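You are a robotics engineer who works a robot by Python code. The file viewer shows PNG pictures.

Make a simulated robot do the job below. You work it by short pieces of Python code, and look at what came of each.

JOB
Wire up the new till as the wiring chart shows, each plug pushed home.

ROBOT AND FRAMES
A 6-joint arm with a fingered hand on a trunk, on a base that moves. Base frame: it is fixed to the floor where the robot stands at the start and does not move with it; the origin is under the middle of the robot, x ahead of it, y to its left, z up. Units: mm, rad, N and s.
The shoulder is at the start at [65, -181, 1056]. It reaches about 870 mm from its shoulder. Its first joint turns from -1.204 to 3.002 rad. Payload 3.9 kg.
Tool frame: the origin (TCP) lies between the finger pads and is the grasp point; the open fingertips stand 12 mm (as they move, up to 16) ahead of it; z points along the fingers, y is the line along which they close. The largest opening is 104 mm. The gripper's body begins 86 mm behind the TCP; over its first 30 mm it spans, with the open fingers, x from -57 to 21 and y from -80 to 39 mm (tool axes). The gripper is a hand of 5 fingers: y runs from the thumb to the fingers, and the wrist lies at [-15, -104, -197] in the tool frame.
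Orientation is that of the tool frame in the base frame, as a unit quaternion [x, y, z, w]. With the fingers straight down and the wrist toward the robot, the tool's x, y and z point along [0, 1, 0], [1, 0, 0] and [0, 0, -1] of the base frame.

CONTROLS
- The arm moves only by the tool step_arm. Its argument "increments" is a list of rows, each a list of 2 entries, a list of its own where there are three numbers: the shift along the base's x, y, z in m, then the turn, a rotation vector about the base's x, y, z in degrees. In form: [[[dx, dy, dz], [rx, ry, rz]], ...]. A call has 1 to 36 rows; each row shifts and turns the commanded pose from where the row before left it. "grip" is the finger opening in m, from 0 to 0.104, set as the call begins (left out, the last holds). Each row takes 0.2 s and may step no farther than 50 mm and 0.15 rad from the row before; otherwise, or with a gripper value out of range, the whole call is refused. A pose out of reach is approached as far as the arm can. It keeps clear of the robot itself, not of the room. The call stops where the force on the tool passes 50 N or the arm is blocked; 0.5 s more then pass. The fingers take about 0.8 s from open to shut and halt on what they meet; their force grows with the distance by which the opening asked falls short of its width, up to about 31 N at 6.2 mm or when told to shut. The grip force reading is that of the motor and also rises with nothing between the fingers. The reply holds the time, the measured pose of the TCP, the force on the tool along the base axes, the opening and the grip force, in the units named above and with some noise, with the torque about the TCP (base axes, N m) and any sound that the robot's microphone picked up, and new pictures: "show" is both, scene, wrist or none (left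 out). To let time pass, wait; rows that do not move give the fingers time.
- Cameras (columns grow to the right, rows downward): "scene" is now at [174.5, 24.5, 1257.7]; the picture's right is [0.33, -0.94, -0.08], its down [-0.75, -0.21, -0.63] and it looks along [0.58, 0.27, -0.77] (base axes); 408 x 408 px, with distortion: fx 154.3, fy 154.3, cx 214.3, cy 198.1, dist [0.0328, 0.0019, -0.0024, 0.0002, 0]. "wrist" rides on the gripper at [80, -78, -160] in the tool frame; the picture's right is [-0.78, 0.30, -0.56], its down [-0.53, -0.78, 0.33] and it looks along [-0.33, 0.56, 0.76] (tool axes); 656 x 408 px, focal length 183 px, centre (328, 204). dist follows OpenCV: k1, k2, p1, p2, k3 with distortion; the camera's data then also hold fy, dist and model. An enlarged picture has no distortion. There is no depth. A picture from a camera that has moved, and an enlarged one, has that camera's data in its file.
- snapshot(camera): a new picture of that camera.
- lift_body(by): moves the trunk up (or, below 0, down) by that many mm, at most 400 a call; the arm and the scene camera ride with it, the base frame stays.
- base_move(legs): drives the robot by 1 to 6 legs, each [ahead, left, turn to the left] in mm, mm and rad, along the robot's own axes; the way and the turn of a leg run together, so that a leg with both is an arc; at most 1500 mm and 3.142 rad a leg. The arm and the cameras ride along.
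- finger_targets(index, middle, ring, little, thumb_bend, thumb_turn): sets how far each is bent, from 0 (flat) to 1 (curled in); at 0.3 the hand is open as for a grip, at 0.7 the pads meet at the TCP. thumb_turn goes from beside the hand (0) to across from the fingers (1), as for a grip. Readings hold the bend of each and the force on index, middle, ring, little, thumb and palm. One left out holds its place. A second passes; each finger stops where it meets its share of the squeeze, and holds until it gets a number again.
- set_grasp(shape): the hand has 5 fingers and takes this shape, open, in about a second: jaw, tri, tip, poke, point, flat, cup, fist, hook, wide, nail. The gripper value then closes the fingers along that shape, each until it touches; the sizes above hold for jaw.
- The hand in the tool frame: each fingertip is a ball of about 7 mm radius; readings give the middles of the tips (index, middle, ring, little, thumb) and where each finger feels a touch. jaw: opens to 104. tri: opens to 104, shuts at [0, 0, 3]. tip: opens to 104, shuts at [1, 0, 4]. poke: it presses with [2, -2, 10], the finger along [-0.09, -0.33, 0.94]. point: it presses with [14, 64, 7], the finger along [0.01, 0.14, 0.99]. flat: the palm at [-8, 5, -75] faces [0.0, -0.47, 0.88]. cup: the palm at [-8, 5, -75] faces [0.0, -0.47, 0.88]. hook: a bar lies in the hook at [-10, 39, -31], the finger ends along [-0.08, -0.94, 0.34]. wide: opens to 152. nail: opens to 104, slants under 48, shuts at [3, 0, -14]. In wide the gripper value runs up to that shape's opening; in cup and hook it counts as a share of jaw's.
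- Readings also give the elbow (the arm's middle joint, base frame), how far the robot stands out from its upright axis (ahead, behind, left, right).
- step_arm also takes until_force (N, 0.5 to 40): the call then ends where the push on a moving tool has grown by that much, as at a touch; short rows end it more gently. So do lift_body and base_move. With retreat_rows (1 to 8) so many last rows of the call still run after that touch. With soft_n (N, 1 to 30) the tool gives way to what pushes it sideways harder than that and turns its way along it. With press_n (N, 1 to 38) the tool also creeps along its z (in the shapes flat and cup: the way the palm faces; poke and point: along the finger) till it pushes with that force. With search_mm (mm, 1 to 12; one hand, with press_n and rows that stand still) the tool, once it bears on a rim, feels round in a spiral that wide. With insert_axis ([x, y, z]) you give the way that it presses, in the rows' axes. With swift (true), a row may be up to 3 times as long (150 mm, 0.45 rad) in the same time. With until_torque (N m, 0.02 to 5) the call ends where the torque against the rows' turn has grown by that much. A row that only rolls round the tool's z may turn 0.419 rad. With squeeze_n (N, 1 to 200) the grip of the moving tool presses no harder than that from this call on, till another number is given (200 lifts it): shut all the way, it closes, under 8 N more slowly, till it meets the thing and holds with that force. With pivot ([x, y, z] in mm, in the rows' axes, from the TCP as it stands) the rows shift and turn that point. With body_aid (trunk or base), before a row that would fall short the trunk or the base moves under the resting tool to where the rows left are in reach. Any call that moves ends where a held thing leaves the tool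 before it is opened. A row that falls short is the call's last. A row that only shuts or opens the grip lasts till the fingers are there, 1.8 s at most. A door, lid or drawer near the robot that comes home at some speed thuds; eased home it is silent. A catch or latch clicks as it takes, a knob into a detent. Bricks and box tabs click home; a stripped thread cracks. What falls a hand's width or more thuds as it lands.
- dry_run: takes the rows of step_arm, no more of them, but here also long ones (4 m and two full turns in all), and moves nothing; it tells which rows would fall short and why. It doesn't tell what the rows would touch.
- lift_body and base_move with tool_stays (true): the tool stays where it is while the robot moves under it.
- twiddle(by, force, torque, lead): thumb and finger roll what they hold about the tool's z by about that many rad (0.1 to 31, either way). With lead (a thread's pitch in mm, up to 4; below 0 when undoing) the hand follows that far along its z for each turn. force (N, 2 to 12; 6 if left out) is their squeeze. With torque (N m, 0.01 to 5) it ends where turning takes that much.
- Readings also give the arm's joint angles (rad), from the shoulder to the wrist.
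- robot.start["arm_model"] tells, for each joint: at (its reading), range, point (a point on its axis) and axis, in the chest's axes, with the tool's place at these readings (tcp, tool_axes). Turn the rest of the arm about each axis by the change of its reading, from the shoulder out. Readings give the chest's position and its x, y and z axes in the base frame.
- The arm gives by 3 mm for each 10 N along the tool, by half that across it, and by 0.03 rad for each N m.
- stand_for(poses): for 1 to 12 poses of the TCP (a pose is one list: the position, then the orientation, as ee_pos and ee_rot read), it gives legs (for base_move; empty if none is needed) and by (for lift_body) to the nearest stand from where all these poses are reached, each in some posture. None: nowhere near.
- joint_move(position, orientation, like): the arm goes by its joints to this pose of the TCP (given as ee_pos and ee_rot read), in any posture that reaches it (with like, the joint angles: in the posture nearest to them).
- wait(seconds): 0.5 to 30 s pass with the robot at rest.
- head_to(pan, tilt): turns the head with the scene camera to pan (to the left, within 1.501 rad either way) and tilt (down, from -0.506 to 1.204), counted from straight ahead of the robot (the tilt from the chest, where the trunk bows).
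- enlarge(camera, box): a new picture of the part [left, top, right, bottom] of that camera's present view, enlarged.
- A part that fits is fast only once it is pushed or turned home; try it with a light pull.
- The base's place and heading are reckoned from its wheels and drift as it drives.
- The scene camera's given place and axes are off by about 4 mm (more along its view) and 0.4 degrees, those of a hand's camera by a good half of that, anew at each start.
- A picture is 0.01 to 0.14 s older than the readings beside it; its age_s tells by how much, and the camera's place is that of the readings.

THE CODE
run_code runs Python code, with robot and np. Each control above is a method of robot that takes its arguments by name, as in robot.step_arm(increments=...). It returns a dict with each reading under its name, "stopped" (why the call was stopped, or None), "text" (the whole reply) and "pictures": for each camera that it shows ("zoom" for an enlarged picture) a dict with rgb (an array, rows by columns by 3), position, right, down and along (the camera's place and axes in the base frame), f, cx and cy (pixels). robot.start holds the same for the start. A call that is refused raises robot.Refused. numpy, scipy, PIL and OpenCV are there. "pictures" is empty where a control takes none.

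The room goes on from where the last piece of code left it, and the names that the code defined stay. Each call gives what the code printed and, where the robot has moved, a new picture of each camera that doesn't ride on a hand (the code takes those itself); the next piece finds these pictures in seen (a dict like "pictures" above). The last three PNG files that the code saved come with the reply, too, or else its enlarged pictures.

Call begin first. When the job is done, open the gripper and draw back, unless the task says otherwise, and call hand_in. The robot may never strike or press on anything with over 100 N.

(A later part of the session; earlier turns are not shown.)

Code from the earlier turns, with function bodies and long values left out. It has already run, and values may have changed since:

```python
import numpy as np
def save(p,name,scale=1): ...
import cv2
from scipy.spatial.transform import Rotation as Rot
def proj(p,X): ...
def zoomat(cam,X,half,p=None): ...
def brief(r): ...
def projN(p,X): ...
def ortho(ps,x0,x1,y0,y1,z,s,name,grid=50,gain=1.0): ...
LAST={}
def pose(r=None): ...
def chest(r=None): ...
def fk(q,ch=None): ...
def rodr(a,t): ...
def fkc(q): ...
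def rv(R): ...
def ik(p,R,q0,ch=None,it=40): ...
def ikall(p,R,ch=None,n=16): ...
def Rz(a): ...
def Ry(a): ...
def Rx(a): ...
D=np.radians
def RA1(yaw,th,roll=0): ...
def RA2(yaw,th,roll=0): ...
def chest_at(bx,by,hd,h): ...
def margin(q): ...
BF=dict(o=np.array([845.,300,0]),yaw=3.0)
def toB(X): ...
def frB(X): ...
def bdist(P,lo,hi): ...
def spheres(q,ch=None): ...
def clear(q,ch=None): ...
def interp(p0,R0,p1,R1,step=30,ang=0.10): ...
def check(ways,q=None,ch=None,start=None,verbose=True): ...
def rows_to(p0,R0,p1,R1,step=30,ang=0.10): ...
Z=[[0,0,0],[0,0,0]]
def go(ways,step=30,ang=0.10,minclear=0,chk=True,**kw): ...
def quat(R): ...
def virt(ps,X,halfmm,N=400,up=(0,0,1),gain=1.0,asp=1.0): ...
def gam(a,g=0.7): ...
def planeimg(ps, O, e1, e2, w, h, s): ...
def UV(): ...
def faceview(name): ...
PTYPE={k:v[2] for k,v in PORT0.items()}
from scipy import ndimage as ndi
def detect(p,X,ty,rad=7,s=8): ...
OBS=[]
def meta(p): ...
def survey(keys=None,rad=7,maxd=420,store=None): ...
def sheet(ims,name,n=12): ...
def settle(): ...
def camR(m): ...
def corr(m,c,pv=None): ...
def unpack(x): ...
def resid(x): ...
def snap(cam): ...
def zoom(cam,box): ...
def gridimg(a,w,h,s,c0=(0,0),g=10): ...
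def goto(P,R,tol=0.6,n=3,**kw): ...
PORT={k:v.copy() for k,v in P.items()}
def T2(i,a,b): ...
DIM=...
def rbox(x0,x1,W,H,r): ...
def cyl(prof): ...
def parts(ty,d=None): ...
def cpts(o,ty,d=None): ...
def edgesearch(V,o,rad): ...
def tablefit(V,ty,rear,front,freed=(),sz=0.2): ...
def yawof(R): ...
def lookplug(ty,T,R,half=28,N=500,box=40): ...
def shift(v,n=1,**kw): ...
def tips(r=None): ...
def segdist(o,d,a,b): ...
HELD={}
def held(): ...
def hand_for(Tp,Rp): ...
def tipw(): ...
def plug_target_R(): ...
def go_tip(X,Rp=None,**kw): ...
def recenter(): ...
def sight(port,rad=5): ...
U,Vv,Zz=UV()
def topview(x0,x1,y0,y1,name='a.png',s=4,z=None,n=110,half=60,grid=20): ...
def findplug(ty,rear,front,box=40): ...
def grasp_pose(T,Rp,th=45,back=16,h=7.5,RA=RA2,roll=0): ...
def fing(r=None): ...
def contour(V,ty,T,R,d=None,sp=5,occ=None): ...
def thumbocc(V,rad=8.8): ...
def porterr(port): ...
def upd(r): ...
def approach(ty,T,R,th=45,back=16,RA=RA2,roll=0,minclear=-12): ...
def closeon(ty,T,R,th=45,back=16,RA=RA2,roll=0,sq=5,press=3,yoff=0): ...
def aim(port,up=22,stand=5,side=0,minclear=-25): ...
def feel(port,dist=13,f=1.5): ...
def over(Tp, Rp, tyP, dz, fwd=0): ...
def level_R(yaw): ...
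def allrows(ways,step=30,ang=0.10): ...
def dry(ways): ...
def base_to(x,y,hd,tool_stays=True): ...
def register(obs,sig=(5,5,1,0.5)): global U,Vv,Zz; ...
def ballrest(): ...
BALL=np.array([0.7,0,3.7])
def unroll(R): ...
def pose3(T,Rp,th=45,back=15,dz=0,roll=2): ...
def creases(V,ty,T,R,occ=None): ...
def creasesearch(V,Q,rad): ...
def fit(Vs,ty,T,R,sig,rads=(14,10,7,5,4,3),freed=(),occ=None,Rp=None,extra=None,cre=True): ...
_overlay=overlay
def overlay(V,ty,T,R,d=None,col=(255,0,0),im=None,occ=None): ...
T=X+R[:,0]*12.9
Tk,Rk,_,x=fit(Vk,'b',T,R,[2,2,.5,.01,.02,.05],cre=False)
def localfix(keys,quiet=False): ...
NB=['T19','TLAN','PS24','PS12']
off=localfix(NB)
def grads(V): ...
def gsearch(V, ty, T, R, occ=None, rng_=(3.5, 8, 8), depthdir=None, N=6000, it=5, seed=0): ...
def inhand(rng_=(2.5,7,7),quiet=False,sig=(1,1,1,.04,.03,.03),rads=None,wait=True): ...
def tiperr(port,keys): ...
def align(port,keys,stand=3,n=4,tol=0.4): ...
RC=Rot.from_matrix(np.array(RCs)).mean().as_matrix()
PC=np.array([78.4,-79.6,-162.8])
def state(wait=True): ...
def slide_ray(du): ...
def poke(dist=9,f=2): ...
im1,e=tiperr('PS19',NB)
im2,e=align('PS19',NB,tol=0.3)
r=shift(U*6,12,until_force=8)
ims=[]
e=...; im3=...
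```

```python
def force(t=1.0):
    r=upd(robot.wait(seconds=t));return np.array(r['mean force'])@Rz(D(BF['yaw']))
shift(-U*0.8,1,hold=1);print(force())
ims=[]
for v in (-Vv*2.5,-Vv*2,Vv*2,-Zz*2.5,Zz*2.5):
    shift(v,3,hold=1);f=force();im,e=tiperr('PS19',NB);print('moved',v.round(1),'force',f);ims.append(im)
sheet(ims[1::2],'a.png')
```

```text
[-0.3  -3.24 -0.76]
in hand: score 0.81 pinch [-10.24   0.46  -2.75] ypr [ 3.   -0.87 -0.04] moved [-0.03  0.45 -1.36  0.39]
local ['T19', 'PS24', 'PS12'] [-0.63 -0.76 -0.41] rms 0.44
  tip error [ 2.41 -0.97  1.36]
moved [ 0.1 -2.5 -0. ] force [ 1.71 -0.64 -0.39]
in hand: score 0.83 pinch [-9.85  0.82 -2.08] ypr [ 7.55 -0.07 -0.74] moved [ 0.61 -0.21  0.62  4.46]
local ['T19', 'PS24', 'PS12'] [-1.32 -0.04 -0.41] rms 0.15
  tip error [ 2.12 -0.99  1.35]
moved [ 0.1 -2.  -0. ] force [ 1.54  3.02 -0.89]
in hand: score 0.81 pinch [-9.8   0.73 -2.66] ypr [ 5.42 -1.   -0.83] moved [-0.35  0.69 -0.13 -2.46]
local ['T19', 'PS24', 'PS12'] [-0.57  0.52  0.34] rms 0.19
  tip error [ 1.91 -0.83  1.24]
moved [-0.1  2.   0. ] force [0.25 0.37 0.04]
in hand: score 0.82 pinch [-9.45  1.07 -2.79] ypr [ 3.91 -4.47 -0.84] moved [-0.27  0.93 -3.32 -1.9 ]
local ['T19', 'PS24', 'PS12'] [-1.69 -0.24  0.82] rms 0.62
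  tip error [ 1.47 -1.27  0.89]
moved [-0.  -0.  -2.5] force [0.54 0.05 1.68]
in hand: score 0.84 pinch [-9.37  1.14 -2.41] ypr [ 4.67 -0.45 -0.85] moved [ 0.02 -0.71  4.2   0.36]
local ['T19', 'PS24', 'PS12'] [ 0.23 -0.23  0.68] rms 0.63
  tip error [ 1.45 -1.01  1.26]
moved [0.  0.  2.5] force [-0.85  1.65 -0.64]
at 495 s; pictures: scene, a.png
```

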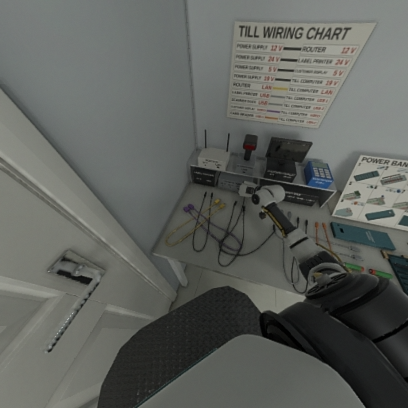

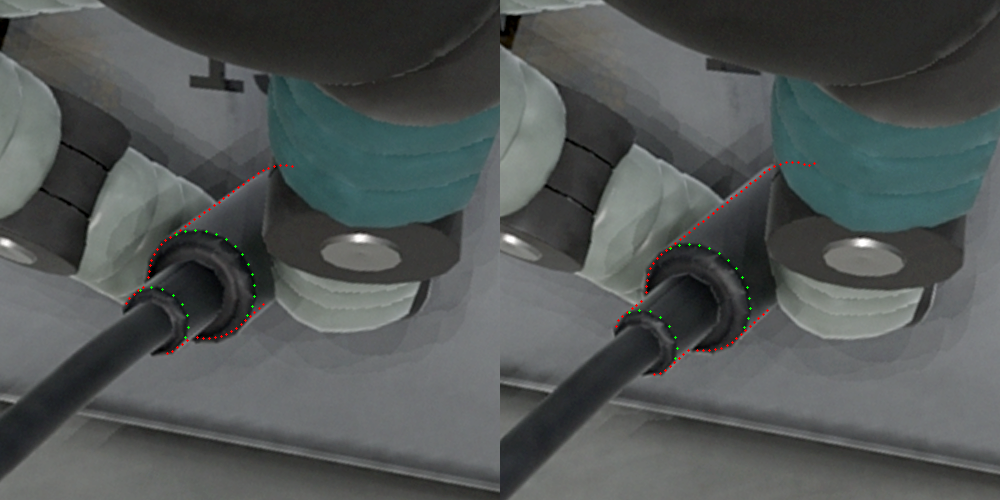

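```python
r=shift(U*14,20,until_force=16,squeeze_n=40);brief(r);fing();print(r['text'][-200:])
im,e=tiperr('PS19',NB);print(LAST['mean force'])
sheet([im],'a.png')
```

```text
>> 499.3  {'heard': 'snap'}
t 499.3 pos [837.2, 386.3, 772.5] rot [-0.028, 0.923, 0.011, 0.384] F [-12.4, 1.9, 1.5] T [0.01, 0.03, 0.07] gap 4.6 gf 31.0 ff [32.2, 0.0, 0.1, 0.0, 29.6, 0.0] stop None
t 499.3 gap 4.6 gf 31.0 ff [32.2, 0.0, 0.1, 0.0, 29.6, 0.0] tips [[0.9, 9.1, 3.8], [2.5, -9.5, 2.3]] touch [0.6, 6.0, 3.8] [2.9, -5.6, 1.9]
 [575.0, 312.0, 284.0, 515.0]
chest position: [100.4, 344.2, 1197.1]
chest axes: [[0.7293, 0.681, -0.065], [-0.6824, 0.731, 0.0018], [0.0488, 0.043, 0.9979]]
head pan, tilt: [-0.45, 0.799]
heard: snap
in hand: score 0.83 pinch [-9.38  0.41 -2.86] ypr [ 2.25 -1.26  0.12] moved [-1.95  0.61 -0.59 -2.64]
local ['T19', 'PS24', 'PS12'] [-1.09 -0.75  1.12] rms 0.69
  tip error [ 7.83 -1.1   1.13]
[-12.46, 2.22, 1.81]
at 500 s; pictures: scene, a.png
```

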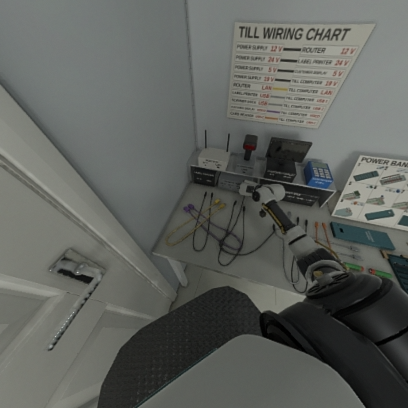

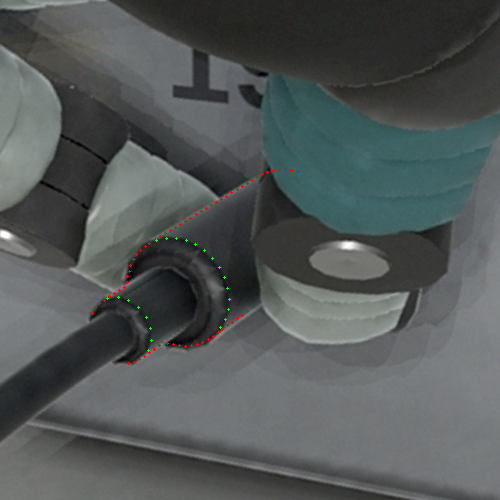

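```python
r=shift(U*3,6,until_force=4);brief(r)
def unload(n=8):
    for i in range(n):
        f=force(0.6)
        if np.linalg.norm(f)<2.0: break
        shift((np.clip(f*0.45,-3,3))@Rz(D(BF['yaw'])).T,2)
    print('unloaded',f)
unload()
def release(gap=0.022):
    upd(robot.step_arm(increments=[Z]*3,grip=gap));shift(-U*10+Zz*12,3);shift(-U*25+Zz*25,3,hold=1)
release();state()
def seatview(port,ty=None,half=26):
    ty=ty or PTYPE[port];R=Rz(D(BF['yaw']));X=PORT[port]-U*10;V=virt(zoomat('wrist',X,36),X,half,450);return V,R
V1s,R=seatview('PS19')
go((PORT['PS19']+[-45,40,75],RA2(3,12)));state()
V2s,R=seatview('PS19');off=localfix(['PS5','PS24','T19'])
T,R,_,x=fit([V2s],'b',PORT['PS19']+off,R,[2,.3,.3,.01,.02,.02],rads=(14,10,6,4,3),cre=False);print(x)
sheet([overlay(V1s,'b',PORT['PS19'],R),gam(V2s['rgb']),overlay(V2s,'b',T,R)],'a.png')
```

```text
>> 501.4 stopped in row 5: the force on the tool changed by as much as was asked; the commanded pos {}
t 501.4 pos [838.4, 386.0, 772.8] rot [-0.03, 0.923, 0.011, 0.383] F [-5.2, -0.5, 0.9] T [-0.02, 0.01, 0.01] gap 4.5 gf 30.9 ff [30.6, 0.0, 0.0, 0.1, 30.1, 0.0] stop stopped in row 5: the force on the tool changed by as much as was asked; the commanded pose now lies on the row's line, as far along as the tool got
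unloaded [ 0.29 -0.02 -1.91]
check: clear (-1.3, 'hand11', 'upper') margin 0.59 q6 0.83 q [ 0.57  0.65  0.    1.41  1.03 -1.41 -1.  ]
Traceback (most recent call last):
  File "code77", line 16, in <module>
    go((PORT['PS19']+[-45,40,75],RA2(3,12)));state()
    ~~^^^^^^^^^^^^^^^^^^^^^^^^^^^^^^^^^^^^^^
  File "code14", line 55, in go
    check(ways);raise RuntimeError('check failed')
                ^^^^^^^^^^^^^^^^^^^^^^^^^^^^^^^^^^
RuntimeError: check failed
at 508 s; pictures: scene, 1125_zoom.png
```

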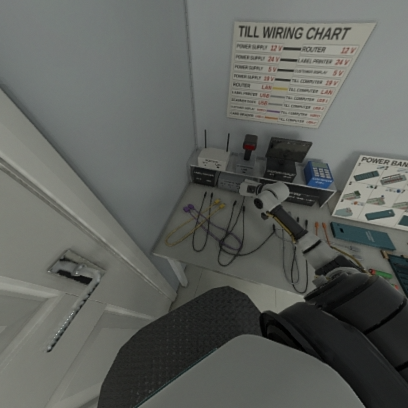

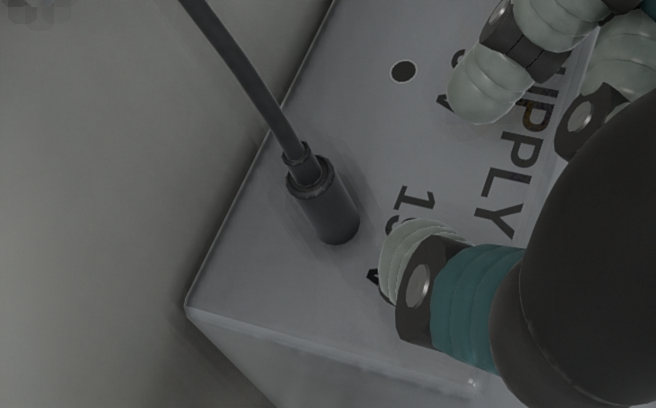

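```python
go((PORT['PS19']+[-62,40,65],RA2(3,14)));state()
V2s,R=seatview('PS19');off=localfix(['PS5','PS24','T19'])
T,R,_,x=fit([V2s],'b',PORT['PS19']+off,R,[2,.3,.3,.01,.02,.02],rads=(14,10,6,4,3),cre=False);print(x)
sheet([overlay(V1s,'b',PORT['PS19'],R),gam(V2s['rgb']),overlay(V2s,'b',T,R)],'a.png')
```

```text
local ['PS24', 'T19'] [-0.72  0.38 -1.15] rms 0.10
[ 0.46 -0.21  0.1  -0.   -0.01  0.01]
at 510 s; pictures: scene, a.png
```

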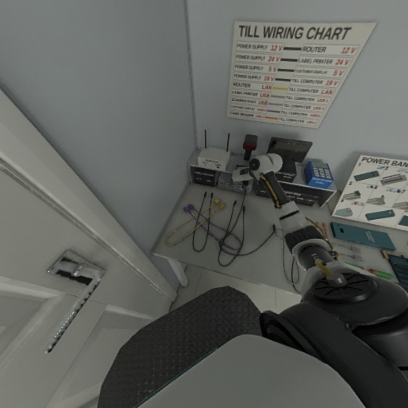

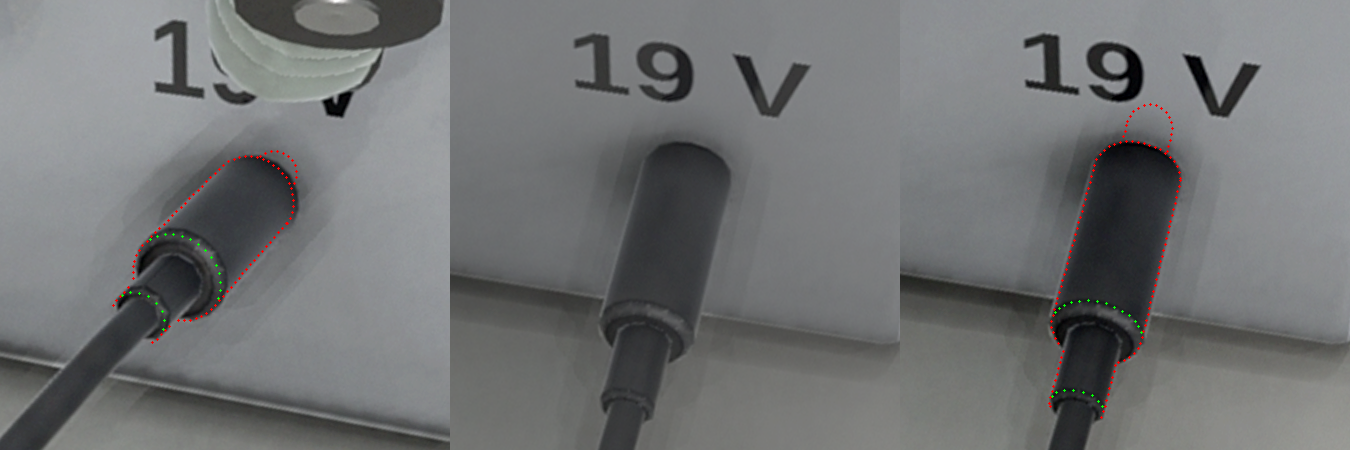

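```python
DONE=['PS19']
go(([775,640,840],RA2(3,16)));state()
ps=topview(660,850,470,740,s=3.5,n=140,half=75)
Ta,Ra,ia=findplug('b',(755,599.5),(781,602));Tb,Rb,ib=findplug('b',(761,560.5),(786,565.5))
sheet([ia,ib],'b.png')
```

```text
plug [778.49 602.03 748.49] yaw 5.5 [-2.24  0.26  0.06 -0.   -0.1   0.  ]
plug [783.94 566.2  747.86] yaw 11.1 [-1.99  1.16  0.05 -0.   -0.07 -0.  ]
at 512 s; pictures: scene, a.png, b.png
```

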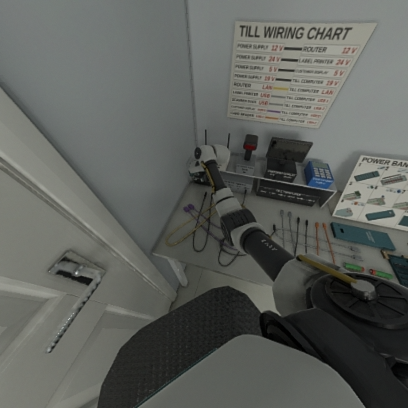

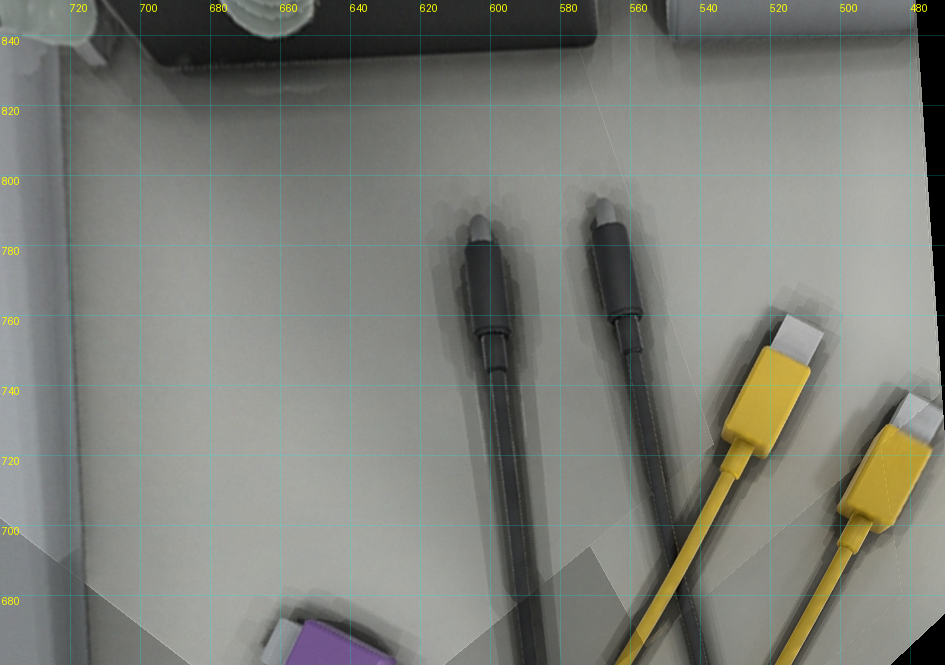

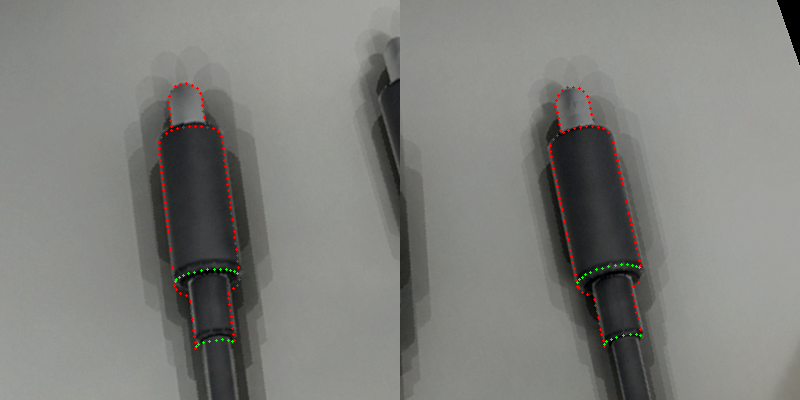

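```python
TZ=741.0
def findplug(ty,rear,front,box=40,z=None):
    zz=z or TZ+DIM[ty]['H']/2;a=np.r_[rear,zz];b=np.r_[front,zz];X=(a+b)/2
    z_=zoomat('wrist',X,box);d=X-z_['position']
    V=virt(z_,X,32,400,up=(1,0,0) if abs(d[2])/np.linalg.norm(d)>0.75 else (0,0,1))
    R=Rz(np.arctan2(*(b-a)[1::-1]));T=X+R[:,0]*DIM[ty]['L']/2
    T,R,_,x=fit(V,ty,T,R,[3,3,.3,.01,.015,.1],rads=(20,14,10,7,5,4,3),cre=False);print('plug',T,'yaw %.1f'%yawof(R),x)
    return T,R,overlay(V,ty,T,R)
def approach(ty,T,R,th=45,back=15,roll=0,minclear=-12):
    pg,Rg=grasp_pose(T,R,th,back,7.5,RA2,roll)
    print(dry([(pg+[0,0,45],Rg),(pg,Rg)]).split('\n')[0])
    go([(pg+[-8,0,45],Rg),(pg+[0,0,17],Rg)],minclear=minclear);settle();state()
    V=lookplug(ty,T,R);T,R,_,x=fit(V,ty,T,R,[1,2,.5,.01,.01,.05],occ=thumbocc(V),cre=False);print('refit',x,'tips',tips().tolist())
    return T,R,overlay(V,ty,T,R)
def ballz():
    p,Rm=pose();return [round(float((p+Rm@t)[2]-TZ),1) for t in tips()]
def closeon(ty,T,R,th=45,back=15,roll=0,sq=5,press=3):
    pg,Rg=grasp_pose(T,R,th,back,7.5,RA2,roll)
    go((pg+[0,0,4]-Rg[:,1]*tips().mean(0)[1],Rg),chk=False)
    r=shift([0,0,-9],9,until_force=2.5);print('ball z',ballz(),r['finger forces'])
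    r=upd(robot.step_arm(increments=[Z]*2,press_n=press,insert_axis=[0,0,-1]));fing();state();print('ball z',ballz())
    r=upd(robot.step_arm(increments=[Z]*4,grip=0.0,squeeze_n=sq,press_n=press,insert_axis=[0,0,-1]));fing();state()
    p,Rm=pose();print('ball z',ballz());HELD.update(ty=ty,T=Rm.T@(T-p),R=Rm.T@R,k=0.5)
    y=HELD['R'][:,1];HELD['T']=HELD['T']+y*((tips().mean(0)-HELD['T'])@y)
Ta,Ra,ia=findplug('b',(755,599.5),(781,602))
upd(robot.step_arm(increments=[Z],grip=0.02))
T,R,im0=approach('b',Ta,Ra,roll=4)
closeon('b',T,R,roll=4,sq=8,press=8)
shift([0,0,12],4,hold=1);fing()
im1,V=inhand()
sheet([im0,im1],'a.png')
```

```text
plug [780.08 602.53 746.19] yaw 6.3 [-0.7   0.32  0.02 -0.   -0.    0.01]
every row is in reach
refit [-0.35 -1.53  1.31  0.   -0.    0.01] tips [[-0.4, 16.6, 3.8], [-0.1, -18.2, 3.1]]
  >> 518.3 stopped in row 8: the force on the tool changed by as much as was asked; the commanded pos {}
ball z [10.6, 9.0] [0.0, 0.0, 0.0, 0.0, 1.9, 0.0]
t 519.0 gap 18.5 gf 0.0 ff [0.0, 0.0, 0.0, 0.0, 5.3, 0.0] tips [[-0.4, 16.6, 3.8], [-2.5, -18.4, 2.8]] touch None [0.2, -21.3, 12.1]
ball z [8.7, 8.5]
t 521.7 gap 1.7 gf 7.9 ff [15.0, 0.1, 0.1, 0.1, 7.7, 0.0] tips [[1.9, 8.0, 4.4], [-1.1, -12.5, 2.1]] touch [2.6, 6.9, 9.2] [0.1, -7.3, 4.3]
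ball z [7.3, 9.4]
t 523.5 gap 3.0 gf 3.9 ff [4.0, 0.1, 0.0, 0.0, 4.3, 0.0] tips [[1.2, 6.9, 4.5], [-0.7, -12.5, 3.1]] touch [2.1, 3.6, 5.4] [0.7, -7.4, 5.1]
in hand: score 0.80 pinch [-17.04   0.2    1.81] ypr [ 3.96 -0.2  -0.26] moved [ 0.23 -0.   -0.53 -2.9 ]
at 524 s; pictures: scene, a.png
```

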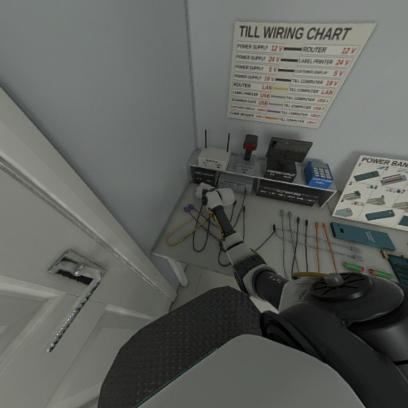

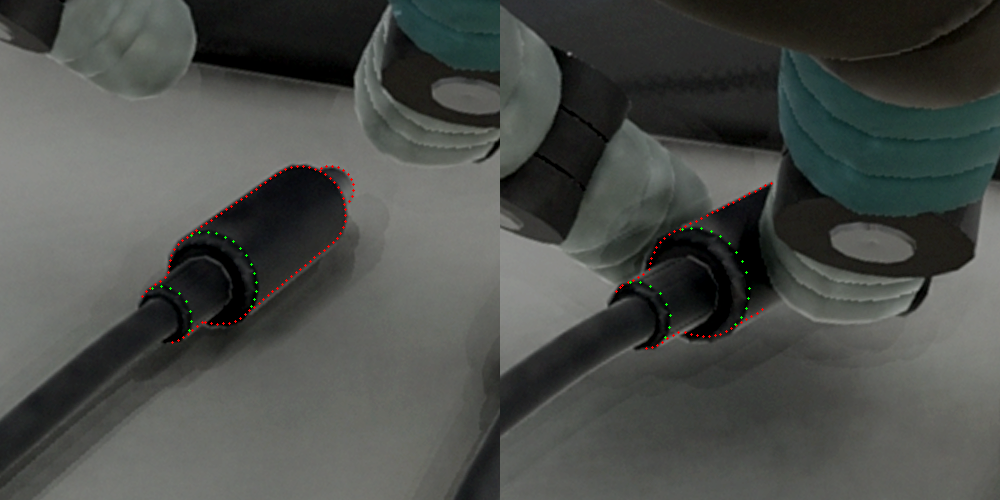

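```python
BIAS=np.array([0,-0.2,0.5])
def near(port,n=5):
    ks=[k for k in PORT if k not in DONE and k!=port];ks.sort(key=lambda k:np.linalg.norm(PORT[k]-PORT[port]));return ks[:n]
def tiperr(port,keys=None):
    im,V=inhand()
    if HELD['score']<0.7: im,V=inhand(wait=False)
    off=localfix(keys or near(port));e=(tipw()-PORT[port]-off)@Rz(D(BF['yaw']))-BIAS;print('  tip error',e);HELD['off']=off;return im,e
def straighten(maxdeg=8):
    Rp=plug_target_R();T,R=held();w=rv(Rp@R.T);n=np.degrees(np.linalg.norm(w))
    if n>maxdeg:Rp=Rot.from_rotvec(w*maxdeg/n).as_matrix()@R
    return Rp
def align(port,keys=None,stand=3,n=4,tol=0.5,turn=True):
    for i in range(n):
        im,e=tiperr(port,keys)
        if HELD['score']<0.5: sheet([im],'a.png');raise RuntimeError('poor fit')
        Rp=straighten();ang=np.degrees(np.linalg.norm(rv(Rp@held()[1].T)))
        if (np.hypot(e[1],e[2])<tol and abs(e[0]+stand)<2 and (ang<2.5 or not turn)) or i==n-1: break
        X=tipw()-U*(e[0]+stand)-Vv*e[1]-Zz*e[2]
        go_tip(X,Rp if (turn and ang>1.5) else held()[1],chk=False,step=4,ang=0.04);upd(robot.step_arm(increments=[Z]))
    return im,e
Rp=plug_target_R();pn,Rn=hand_for(PORT['P24']-U*(9.2+8),Rp);print(dry([(pn,Rn)]).split('\n')[0]);check([(pn,Rn)])
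go_tip(PORT['P24']-U*8,step=12,minclear=-12);fing()
im,e=align('P24');fing()
sheet([im],'a.png');save(virt(zoomat('wrist',tipw()+[-20,0,30],110),tipw()+[-20,0,30],110,600,asp=1.3),'b.png')
```

```text
every row is in reach
check: clear (9.4, 'hand10', 'wall') margin 0.44 q6 0.67 q [ 0.67  0.04  0.    1.06  0.34 -0.67 -1.32]
t 525.7 gap 2.7 gf 3.6 ff [4.2, 0.1, 0.0, 0.1, 4.2, 0.0] tips [[1.1, 6.4, 5.3], [-0.7, -12.5, 3.1]] touch [2.5, 2.8, 4.6] [0.1, -7.7, 6.2]
in hand: score 0.68 pinch [-17.14  -0.17   1.35] ypr [ 5.67 -2.23 -0.08] moved [ 0.81  0.28 -2.34  2.43]
in hand: score 0.68 pinch [-17.15  -0.18   1.35] ypr [ 5.67 -2.25 -0.19] moved [ 0.11 -0.03 -0.23 -0.51]
local ['PUSB'] [0.04 0.5  0.6 ] rms 0.02
  tip error [-6.57  2.58  0.73]
in hand: score 0.63 pinch [-13.84  -1.1    2.04] ypr [ 8.02  1.59 -0.21] moved [-1.39  1.45  1.81  5.34]
in hand: score 0.62 pinch [-15.83   0.43   1.15] ypr [ 4.22 -0.91 -0.52] moved [ 1.64 -0.88 -2.   -3.44]
no ports seen
  tip error [-3.66 -1.36  0.69]
in hand: score 0.68 pinch [-16.61   0.31   1.94] ypr [ 3.7  -1.59 -0.41] moved [ 0.45  0.75 -1.74  1.12]
in hand: score 0.65 pinch [-17.26   0.09   2.17] ypr [ 3.23 -1.78 -0.09] moved [ 0.1  -0.04 -0.32 -0.68]
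no ports seen
  tip error [-3.18  0.6   0.33]
in hand: score 0.66 pinch [-17.6   -0.02   2.59] ypr [ 3.52 -1.97 -0.86] moved [ 0.27  0.49 -1.74  0.6 ]
in hand: score 0.62 pinch [-17.61  -0.09   3.13] ypr [ 3.99 -2.51 -1.04] moved [ 0.1   0.55 -0.92  0.52]
no ports seen
  tip error [-1.27  0.45  0.38]
t 530.8 gap 2.7 gf 3.6 ff [3.7, 0.0, 0.1, 0.1, 3.5, 0.0] tips [[1.1, 6.4, 5.3], [-0.7, -12.5, 3.1]] touch [2.4, 1.7, 5.4] [0.5, -8.2, 4.2]
at 532 s; pictures: scene, a.png, b.png
```

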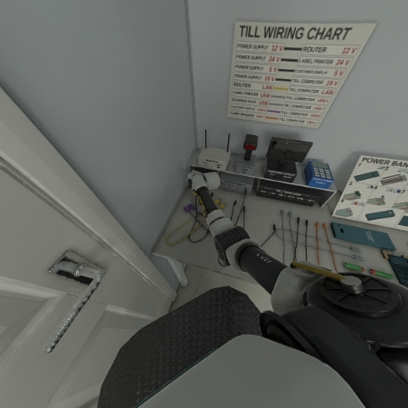

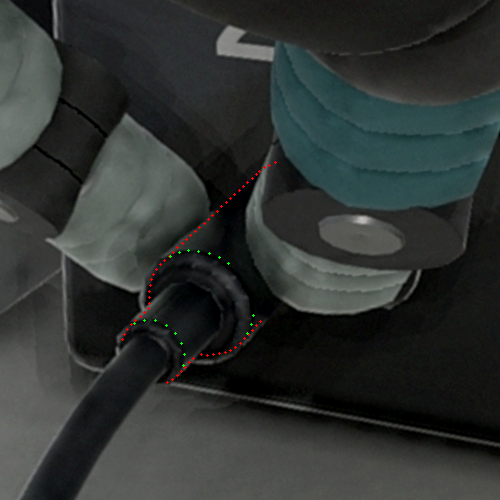

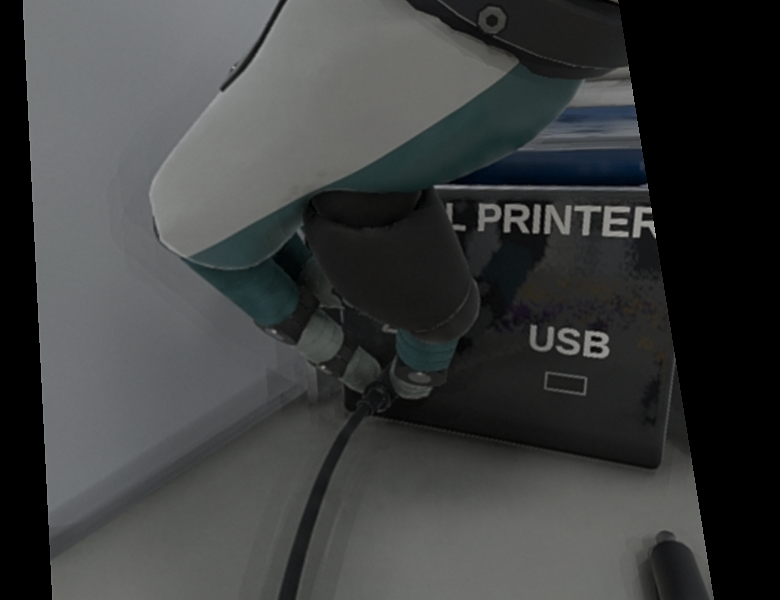

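```python
def labimg(V):
    a=np.asarray(V['rgb']).astype(np.float32);l=np.log(a+12)*55
    Lm=l.mean(-1);return np.stack([Lm,(l[...,0]-l[...,1])*0.8,((l[...,0]+l[...,1])/2-l[...,2])*0.8],-1)
def prep(V):
    lab=labimg(V);V['lab']=[ndi.gaussian_filter(lab[...,c],1.0) for c in range(3)]
    V['G']=np.stack([np.stack([ndi.gaussian_filter(lab[...,c],1.3,order=(0,1)),ndi.gaussian_filter(lab[...,c],1.3,order=(1,0))],-1) for c in range(3)],-2);return V
def lookplug(ty,T,R,half=28,N=500,box=40,avg=1):
    X=T-R[:,0]*13;V=virt(zoomat('wrist',X,box),X,half,N)
    return prep(V)
def enh(V):
    l=np.log(np.asarray(V['rgb']).astype(np.float32)+12);lo,hi=np.percentile(l[l>np.log(12.5)],[0.5,99]);return np.clip((l-lo)/(hi-lo)*255,0,255).astype(np.uint8)
def overlay(V,ty,T,R,d=None,col=(255,0,0),im=None,occ=None):
    im=_overlay(V,ty,T,R,d,col,enh(V),occ)
    if ty=='b':
        for q in creases(V,ty,T,R,occ)[1][::2,:2]: cv2.circle(im,(int(round(q[0])),int(round(q[1]))),1,(0,255,0),-1)
    return im
T,R=held();X=T-R[:,0]*22;Vz=virt(zoomat('wrist',X,34),X,14,600)
im,V=inhand(wait=False)
z=zoomat('wrist',PORT['PUSB'],34);print(detect(z,PORT['PUSB'],'u',4)[1:3])
sheet([im,enh(Vz)],'a.png')
```

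```text
in hand: score 0.63 pinch [-17.81  -0.24   3.12] ypr [ 4.08 -3.03 -1.27] moved [ 0.08 -0.04 -0.28 -0.26]
(0.9156314134597778, np.float64(0.8455755733550285))
at 532 s; pictures: a.png
```

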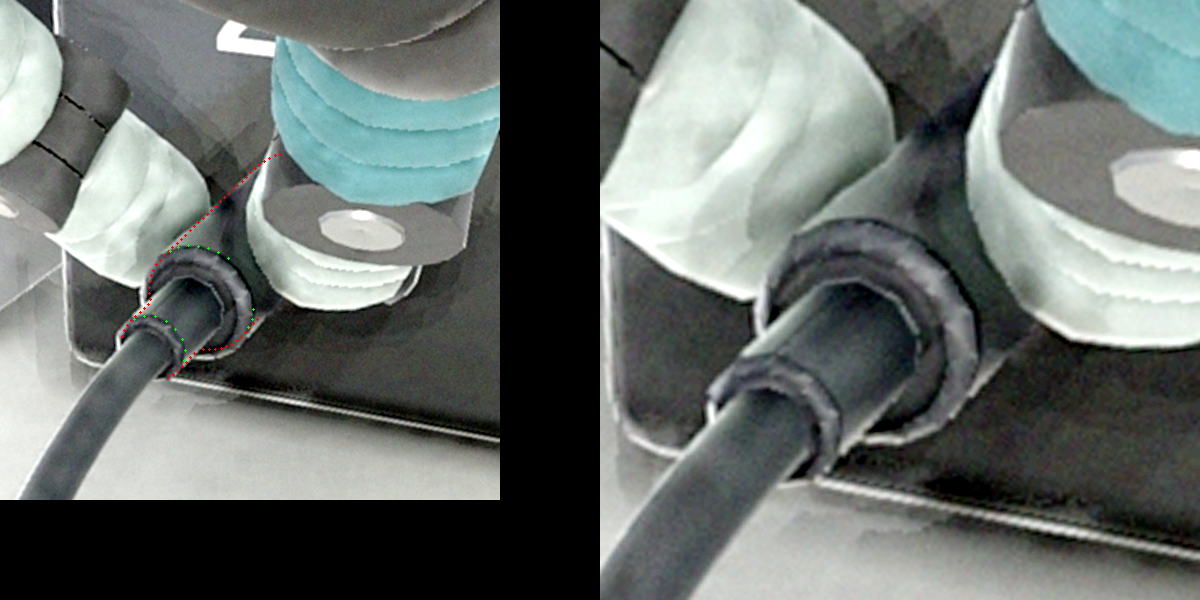

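```python
import inspect
def gsearch(V,ty,T,R,occ=None,rng_=(3.5,8,8),it=5,seed=0):
    G=grads(V);H,W=G.shape[:2];L=DIM[ty]['L'];piv=np.array([-L,0,0.])
    o=contour(V,ty,T,R,occ=occ,sp=4)
    if ty=='b':o=o[o[:,0]<2]
    P=cpts(o,ty);n=o[:,6:8];pol=np.full(len(P),ty=='b')
    if ty=='b':
        Pc,Q=creases(V,ty,T,R,occ);P=np.r_[P,Pc,Pc];n=np.r_[n,Q[:,2:],Q[:,2:]];pol=np.r_[pol,np.ones(2*len(Pc),bool)]
    c=T+R@piv;Pl=P-piv
    def score(X,sel=slice(None)):
        out=[]
        for x in np.array_split(X,max(1,len(X)//2000)):
            Rr=Rot.from_rotvec(np.c_[D(x[:,4]),D(x[:,2]),D(x[:,3])]).as_matrix()
            w=c+x[:,:1,None]*V['right']+x[:,1:2,None]*V['down']+np.einsum('ij,njk,pk->npi',R,Rr,Pl[sel],optimize=True)-V['position']
            z=w@V['along'];u=np.clip(np.rint(V['cx']+V['f']*(w@V['right'])/z),0,W-1).astype(int);v=np.clip(np.rint(V['cy']+V['f']*(w@V['down'])/z),0,H-1).astype(int)
            g=G[v,u];gn=(g*n[sel][None,:,None,:]).sum(-1);gt=g[...,0,0]*n[sel][:,1]-g[...,0,1]*n[sel][:,0]
            s=np.where(pol[sel],1.5*gn[...,0],np.linalg.norm(gn,axis=-1))-np.abs(gt)
            out.append(np.tanh(s/2.5).mean(1))
        return np.concatenate(out)
    a=np.arange(-rng_[0],rng_[0]+.01,0.15);X=np.array([[i,j,0,0,0] for i in a for j in a])
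    s=score(X,np.where(np.abs(Pl[:,0])<4.5)[0]) if ty=='b' else score(X)
    S=s.reshape(len(a),len(a));pk=np.where((S==ndi.maximum_filter(S,3)).ravel())[0];pk=pk[np.argsort(-s[pk])[:8]]
    X=np.array([[*X[k,:2],p,y,0] for k in pk for p in np.arange(-rng_[1],rng_[1]+.01,1.) for y in np.arange(-rng_[2],rng_[2]+.01,1.)])
    rg=np.random.default_rng(seed);sd=np.array([.15,.15,.7,.7,0]) if ty=='b' else np.array([.4,.4,1.5,1.5,2.0])
    for i in range(it if ty=='b' else it+3):
        s=score(X)-0.01*((X[:,0]**2+X[:,1]**2)/rng_[0]**2+(X[:,2]/rng_[1])**2+(X[:,3]/rng_[2])**2+(X[:,4]/6)**2);top=X[np.argsort(-s)[:40]];best=top[0];bs=s.max()
        X=np.r_[top,np.repeat(top,40,0)+rg.normal(size=(1600,5))*sd*0.75**i]
    R1=R@Rot.from_rotvec(D(best[[4,2,3]])).as_matrix()
    return c+best[0]*V['right']+best[1]*V['down']-R1@piv,R1,bs,best
_edgesearch=edgesearch
def edgesearch(V,o,rad):
    if V.get('pol'):
        q,w=creasesearch(V,o[:,4:8],rad);return q,w*(o[:,0]<2)
    return _edgesearch(V,o,rad)
def inhand(rng_=(2.5,7,7),quiet=False,wait=True):
    if wait:state()
    ty=HELD['ty'];T,R=held();V=lookplug(ty,T,R,half=24,box=34);V['pol']=ty=='b';occ=thumbocc(V);p,Rm=pose();c=p+Rm@tips().mean(0)
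    T0,R0,sc,b=gsearch(V,ty,T,R,occ,rng_)
    if np.hypot(b[0],b[1])>0.8 or np.hypot(b[2],b[3])>2.5: T0,R0,sc,_=gsearch(V,ty,T0,R0,occ,(1,3,3))
    d=T0-R0[:,0]*25-V['position'];d/=np.linalg.norm(d);y=R0[:,1] if ty!='b' else np.cross(np.cross(R0[:,0],Rm[:,1]),R0[:,0])
    T0=T0+d*HELD.get('k',0.5)*((c-T0)@y)/(d@y)
    T1,R1,_,x=fit(V,ty,T0,R0,[.3,.3,.3,.03,.03,.03],rads=(3,2,2) if ty=='b' else (5,4,3,2),occ=occ)
    HELD['T'],HELD['R']=Rm.T@(T1-p),Rm.T@R1;HELD['pinch']=R1.T@(c-T1);HELD['V']=V;HELD['score']=sc
    if not quiet:print('in hand: score %.2f pinch'%sc,HELD['pinch'],'ypr',np.degrees(Rot.from_matrix(R1).as_euler('ZYX')),'moved',b.round(1))
    return overlay(V,ty,T1,R1,occ=occ),V
def survey(keys=None,rad=7,maxd=420,store=None):
    w=snap('wrist');ims=[];out={}
    for k in keys or PORT:
        u,v=proj(w,PORT[k]);d=PORT[k]-w['position']
        if d@w['along']<30 or not(15<u<640 and 15<v<392) or np.linalg.norm(d)>maxd: continue
        if u>372+max(0,abs(v-250)-40)*0.5 and v>165: continue
        z=zoomat('wrist',PORT[k],34,w);Xd,m,sy,im=detect(z,PORT[k],PTYPE[k],rad)
        ok=(m>0.6 and sy>0.93) or (m>0.85 and sy>0.8)
        im=cv2.resize(im,(120,int(120*im.shape[0]/im.shape[1])));t=np.zeros((130,120,3),np.uint8);t[:im.shape[0]]=im
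        cv2.putText(t,'%s %.2f %.2f'%(k,m,sy),(0,126),0,.35,(0,255,0) if ok else (255,0,0));ims.append(t)
        if ok:(OBS if store is None else store).append((k,meta(z),proj(z,Xd)));out[k]=toB(Xd)-toB(PORT[k])
    return ims,out
im,V=inhand(wait=False);im,V=inhand(wait=False)
off=localfix(near('P24'));print((tipw()-PORT['P24']-off)@Rz(D(BF['yaw']))-BIAS)
sheet([im],'a.png')
```

```text
in hand: score 0.43 pinch [-18.19  -0.29   3.42] ypr [ 3.53 -2.46 -1.18] moved [ 0.2 -0.1 -0.1 -1.4  0. ]
in hand: score 0.51 pinch [-18.11  -0.29   3.4 ] ypr [ 3.65 -2.28 -1.12] moved [-0.   0.   0.5  0.4  0. ]
local ['PUSB'] [ 0.05 -0.46  0.59] rms 0.02
[-0.8   0.94 -0.58]
at 532 s; pictures: a.png
```

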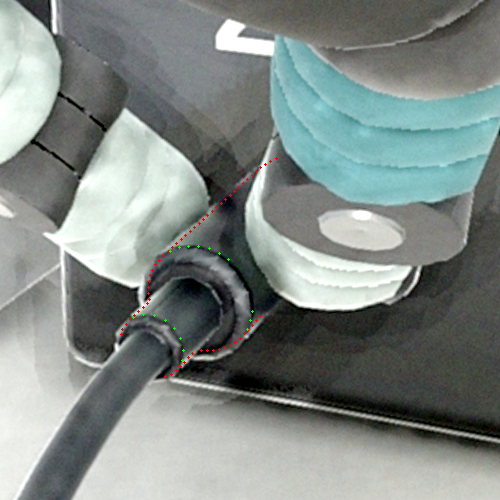

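```python
shift(-U*1.5-Vv*0.8+Zz*0.4,2,hold=1)
r=shift(U*9,14,until_force=2.5);print(r['wrist_force']);fing()
im,V=inhand();off=localfix(near('P24'));print((tipw()-PORT['P24']-off)@Rz(D(BF['yaw']))-BIAS,LAST['mean force'])
sheet([im],'a.png')
```

```text
>> 534.8 stopped in row 9: the held thing left the tool; the commanded pose is now the measured one {}
[-0.1, 0.3, -0.3]
t 534.8 gap 0.3 gf 1.7 ff [0.0, 0.0, 0.0, 0.0, 0.1, 0.0] tips [[1.9, 5.1, 3.8], [0.0, -7.8, 2.1]] touch None None
in hand: score 0.13 pinch [-18.47  -0.28   1.78] ypr [ 7.07 -0.12 -1.21] moved [-2.2 -2.   3.   5.2  0. ]
local ['PUSB'] [ 0.1  -0.06  1.16] rms 0.03
[2.04 4.87 0.39] [0.11, -0.19, -0.23]
at 535 s; pictures: scene, a.png
```

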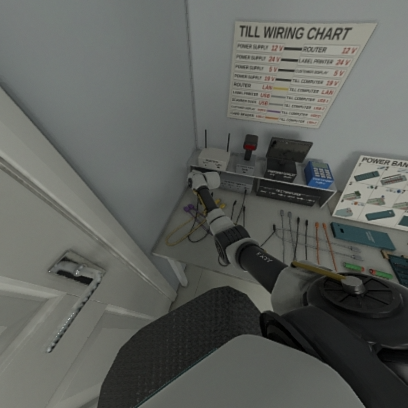

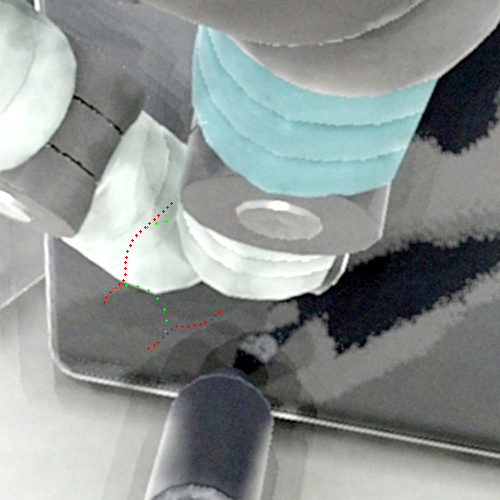

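```python
shift(-U*20+Zz*20,3);upd(robot.step_arm(increments=[Z],grip=0.02))
go(([765,640,850],RA2(3,17)));state()
ps=topview(600,850,470,740,s=3.5,n=130,half=70)
```

```text
at 539 s; pictures: scene, a.png
```

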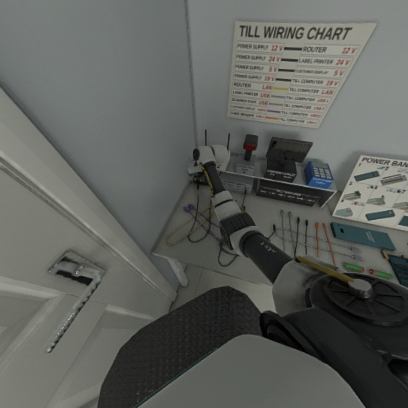

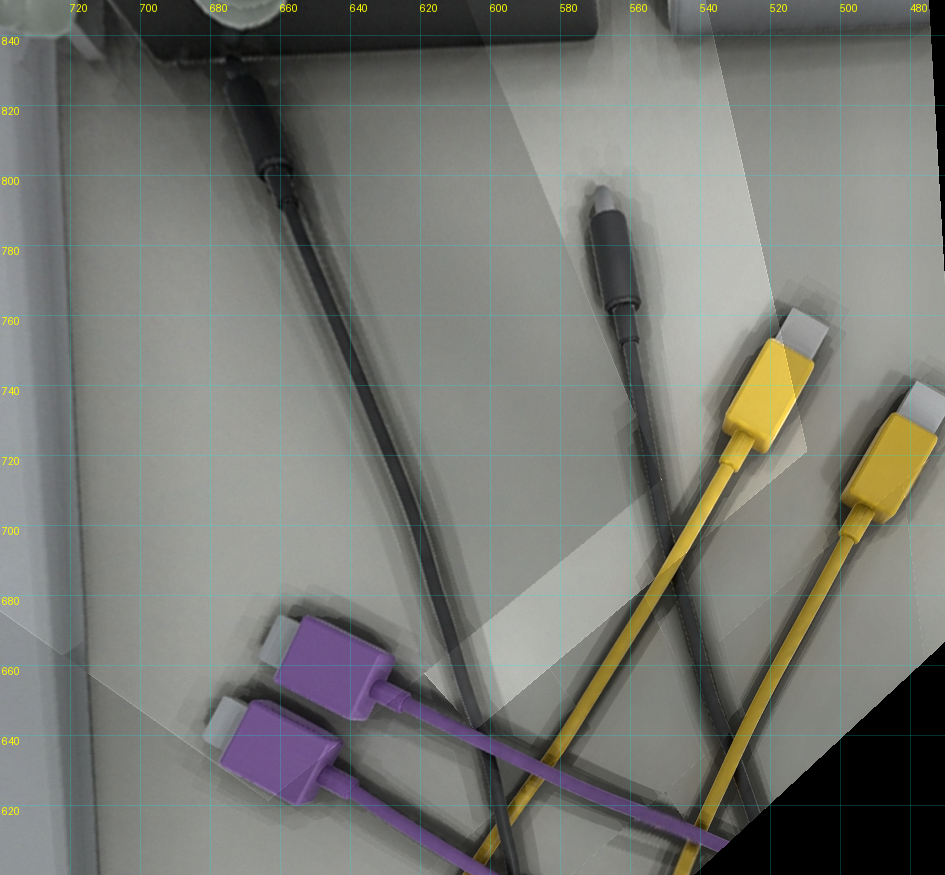

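```python
T,R,ia=findplug('b',(802,661.5),(826,671))
T,R,im0=approach('b',T,R,roll=3,back=16)
closeon('b',T,R,roll=3,back=16,sq=6,press=4)
def rest_pose(xy,yaw,h,th=45,roll=0):
    R=RA2(yaw,th,roll);return np.array([xy[0],xy[1],TZ+h])-R@BALL,R
p0,R0=pose();pr,Rr=rest_pose((735,557.2),-20,20)
go([(p0+[-4,-2,13],R0),(pr,Rr)],step=14,ang=0.09,minclear=-12);fing()
r=shift([0,0,-10],8,until_force=2);fing();state();print(ballz(),LAST['mean force'])
im1,V=inhand(wait=False,rng_=(3.5,10,10))
sheet([ia,im0,im1],'a.png')
```

```text
plug [825.68 670.82 746.17] yaw 21.4 [-0.36  0.01  0.04 -0.    0.   -0.  ]
every row is in reach
refit [-0.72  0.48  0.24  0.   -0.   -0.03] tips [[0.0, 16.3, 4.2], [-1.0, -18.5, 3.1]]
  >> 545.1 stopped in row 7: the force on the tool changed by as much as was asked; the commanded pos {}
ball z [8.7, 8.3] [0.0, 0.0, 0.1, 0.0, 2.2, 0.1]
t 545.8 gap 20.5 gf 0.2 ff [0.0, 0.0, 0.0, 0.0, 3.7, 0.0] tips [[0.0, 16.3, 4.2], [-0.7, -16.4, 3.3]] touch None [2.4, -20.5, 12.2]
ball z [9.3, 8.4]
t 548.1 gap 4.0 gf 6.4 ff [7.7, 0.1, 0.0, 0.0, 6.0, 0.1] tips [[1.6, 8.8, 3.9], [-1.5, -11.8, 3.4]] touch [1.8, 6.6, 7.1] [-0.5, -6.3, 3.8]
ball z [6.9, 8.4]
t 551.4 gap 6.3 gf 2.9 ff [2.8, 0.1, 0.0, 0.1, 2.9, 0.0] tips [[0.8, 9.8, 3.9], [-0.6, -11.8, 2.7]] touch [1.3, 5.0, 4.7] [1.0, -5.9, 3.7]
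t 553.2 gap 6.2 gf 2.7 ff [2.6, 0.1, 0.0, 0.0, 3.2, 0.0] tips [[0.8, 9.8, 3.9], [-2.4, -12.7, 2.9]] touch [2.4, 4.5, 5.3] [1.4, -5.9, 4.0]
[7.5, 10.7] [0.4, -0.21, 0.85]
in hand: score 0.82 pinch [-14.63  -0.32   2.16] ypr [-14.32   3.56  -3.39] moved [ 0.7 -1.3  2.3  5.4  0. ]
at 554 s; pictures: scene, a.png
```

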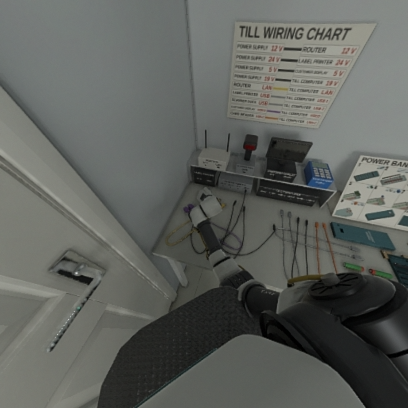

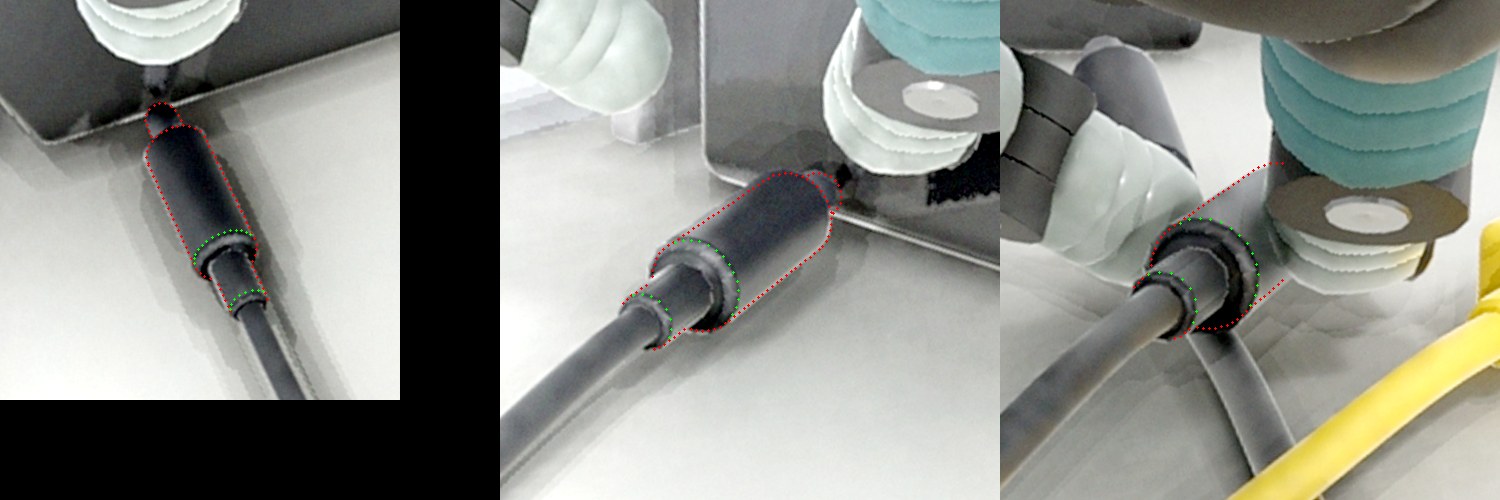

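```python
r=upd(robot.step_arm(increments=[Z]*2,squeeze_n=1));fing()
r=upd(robot.step_arm(increments=[Z]*8,press_n=9,insert_axis=[0,0,-1]));fing();state();print(ballz(),LAST['mean force'])
im1,V=inhand(wait=False,rng_=(3.5,10,10))
sheet([im1],'a.png')
```

```text
t 557.7 gap 6.6 gf 1.3 ff [1.6, 0.0, 0.1, 0.0, 2.5, 0.1] tips [[1.0, 9.0, 4.3], [-2.4, -12.7, 2.9]] touch [2.0, 3.7, 4.9] [0.4, -5.7, 4.4]
t 559.5 gap 3.2 gf 1.3 ff [5.9, 0.0, 0.0, 0.0, 3.8, 0.1] tips [[0.6, 8.4, 3.6], [-1.7, -12.5, 4.2]] touch [3.0, 7.9, 10.1] [0.0, -8.6, 4.4]
[6.9, 8.1] [-0.98, -1.3, 8.91]
in hand: score 0.66 pinch [-16.28   0.27   2.  ] ypr [-11.01   0.77  -2.69] moved [ 2.4  0.4 -3.3  2.2  0. ]
at 560 s; pictures: scene, a.png
```

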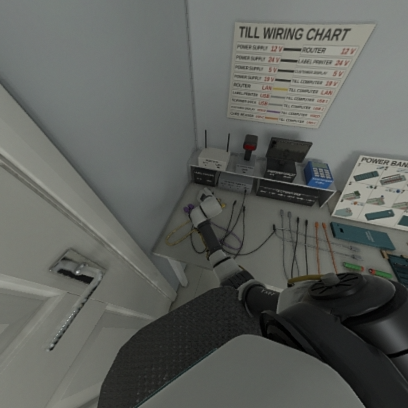

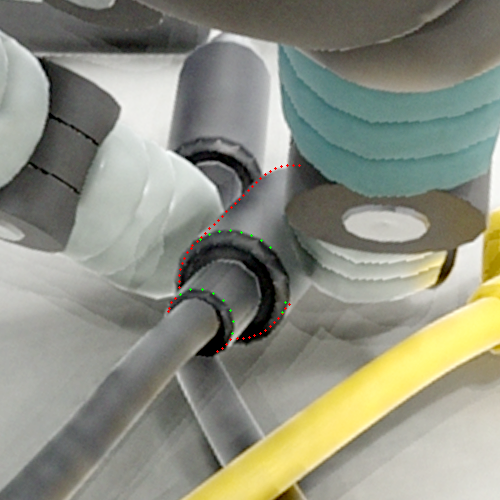

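```python
upd(robot.step_arm(increments=[Z]*2,squeeze_n=5))
shift([0,0,8],4,hold=1);state();print(ballz(),LAST['mean force']);fing()
im1,V=inhand(wait=False,rng_=(3.5,10,10));T,R=held();print('axis height at pinch',(T-R[:,0]*15)[2]-TZ)
upd(robot.step_arm(increments=[Z]*3,grip=0.017));state()
V2=lookplug('b',T,R,half=24,box=34);V2['pol']=True
T2,R2,sc,b=gsearch(V2,'b',T,R,thumbocc(V2),(4,12,12));print(sc,b,(T2-R2[:,0]*15)[2]-TZ,ballz())
sheet([im1,overlay(V2,'b',T2,R2)],'a.png')
```

```text
[9.7, 12.4] [-0.28, 0.35, 0.17]
t 566.1 gap 3.0 gf 3.4 ff [3.8, 0.0, 0.0, 0.1, 3.9, 0.0] tips [[0.6, 9.1, 4.6], [-1.0, -11.2, 2.5]] touch [0.6, 4.5, 4.7] [1.5, -6.4, 4.7]
in hand: score 0.85 pinch [-15.87   0.04   1.12] ypr [-22.3    4.31  -3.57] moved [-3.5 -1.4  3.6 -9.5  0. ]
axis height at pinch 9.85695814684982
0.8583511583267558 [ 2.21 -0.69 -0.1   5.49  0.  ] 10.467785423353462 [9.4, 10.7]
at 570 s; pictures: scene, a.png
```

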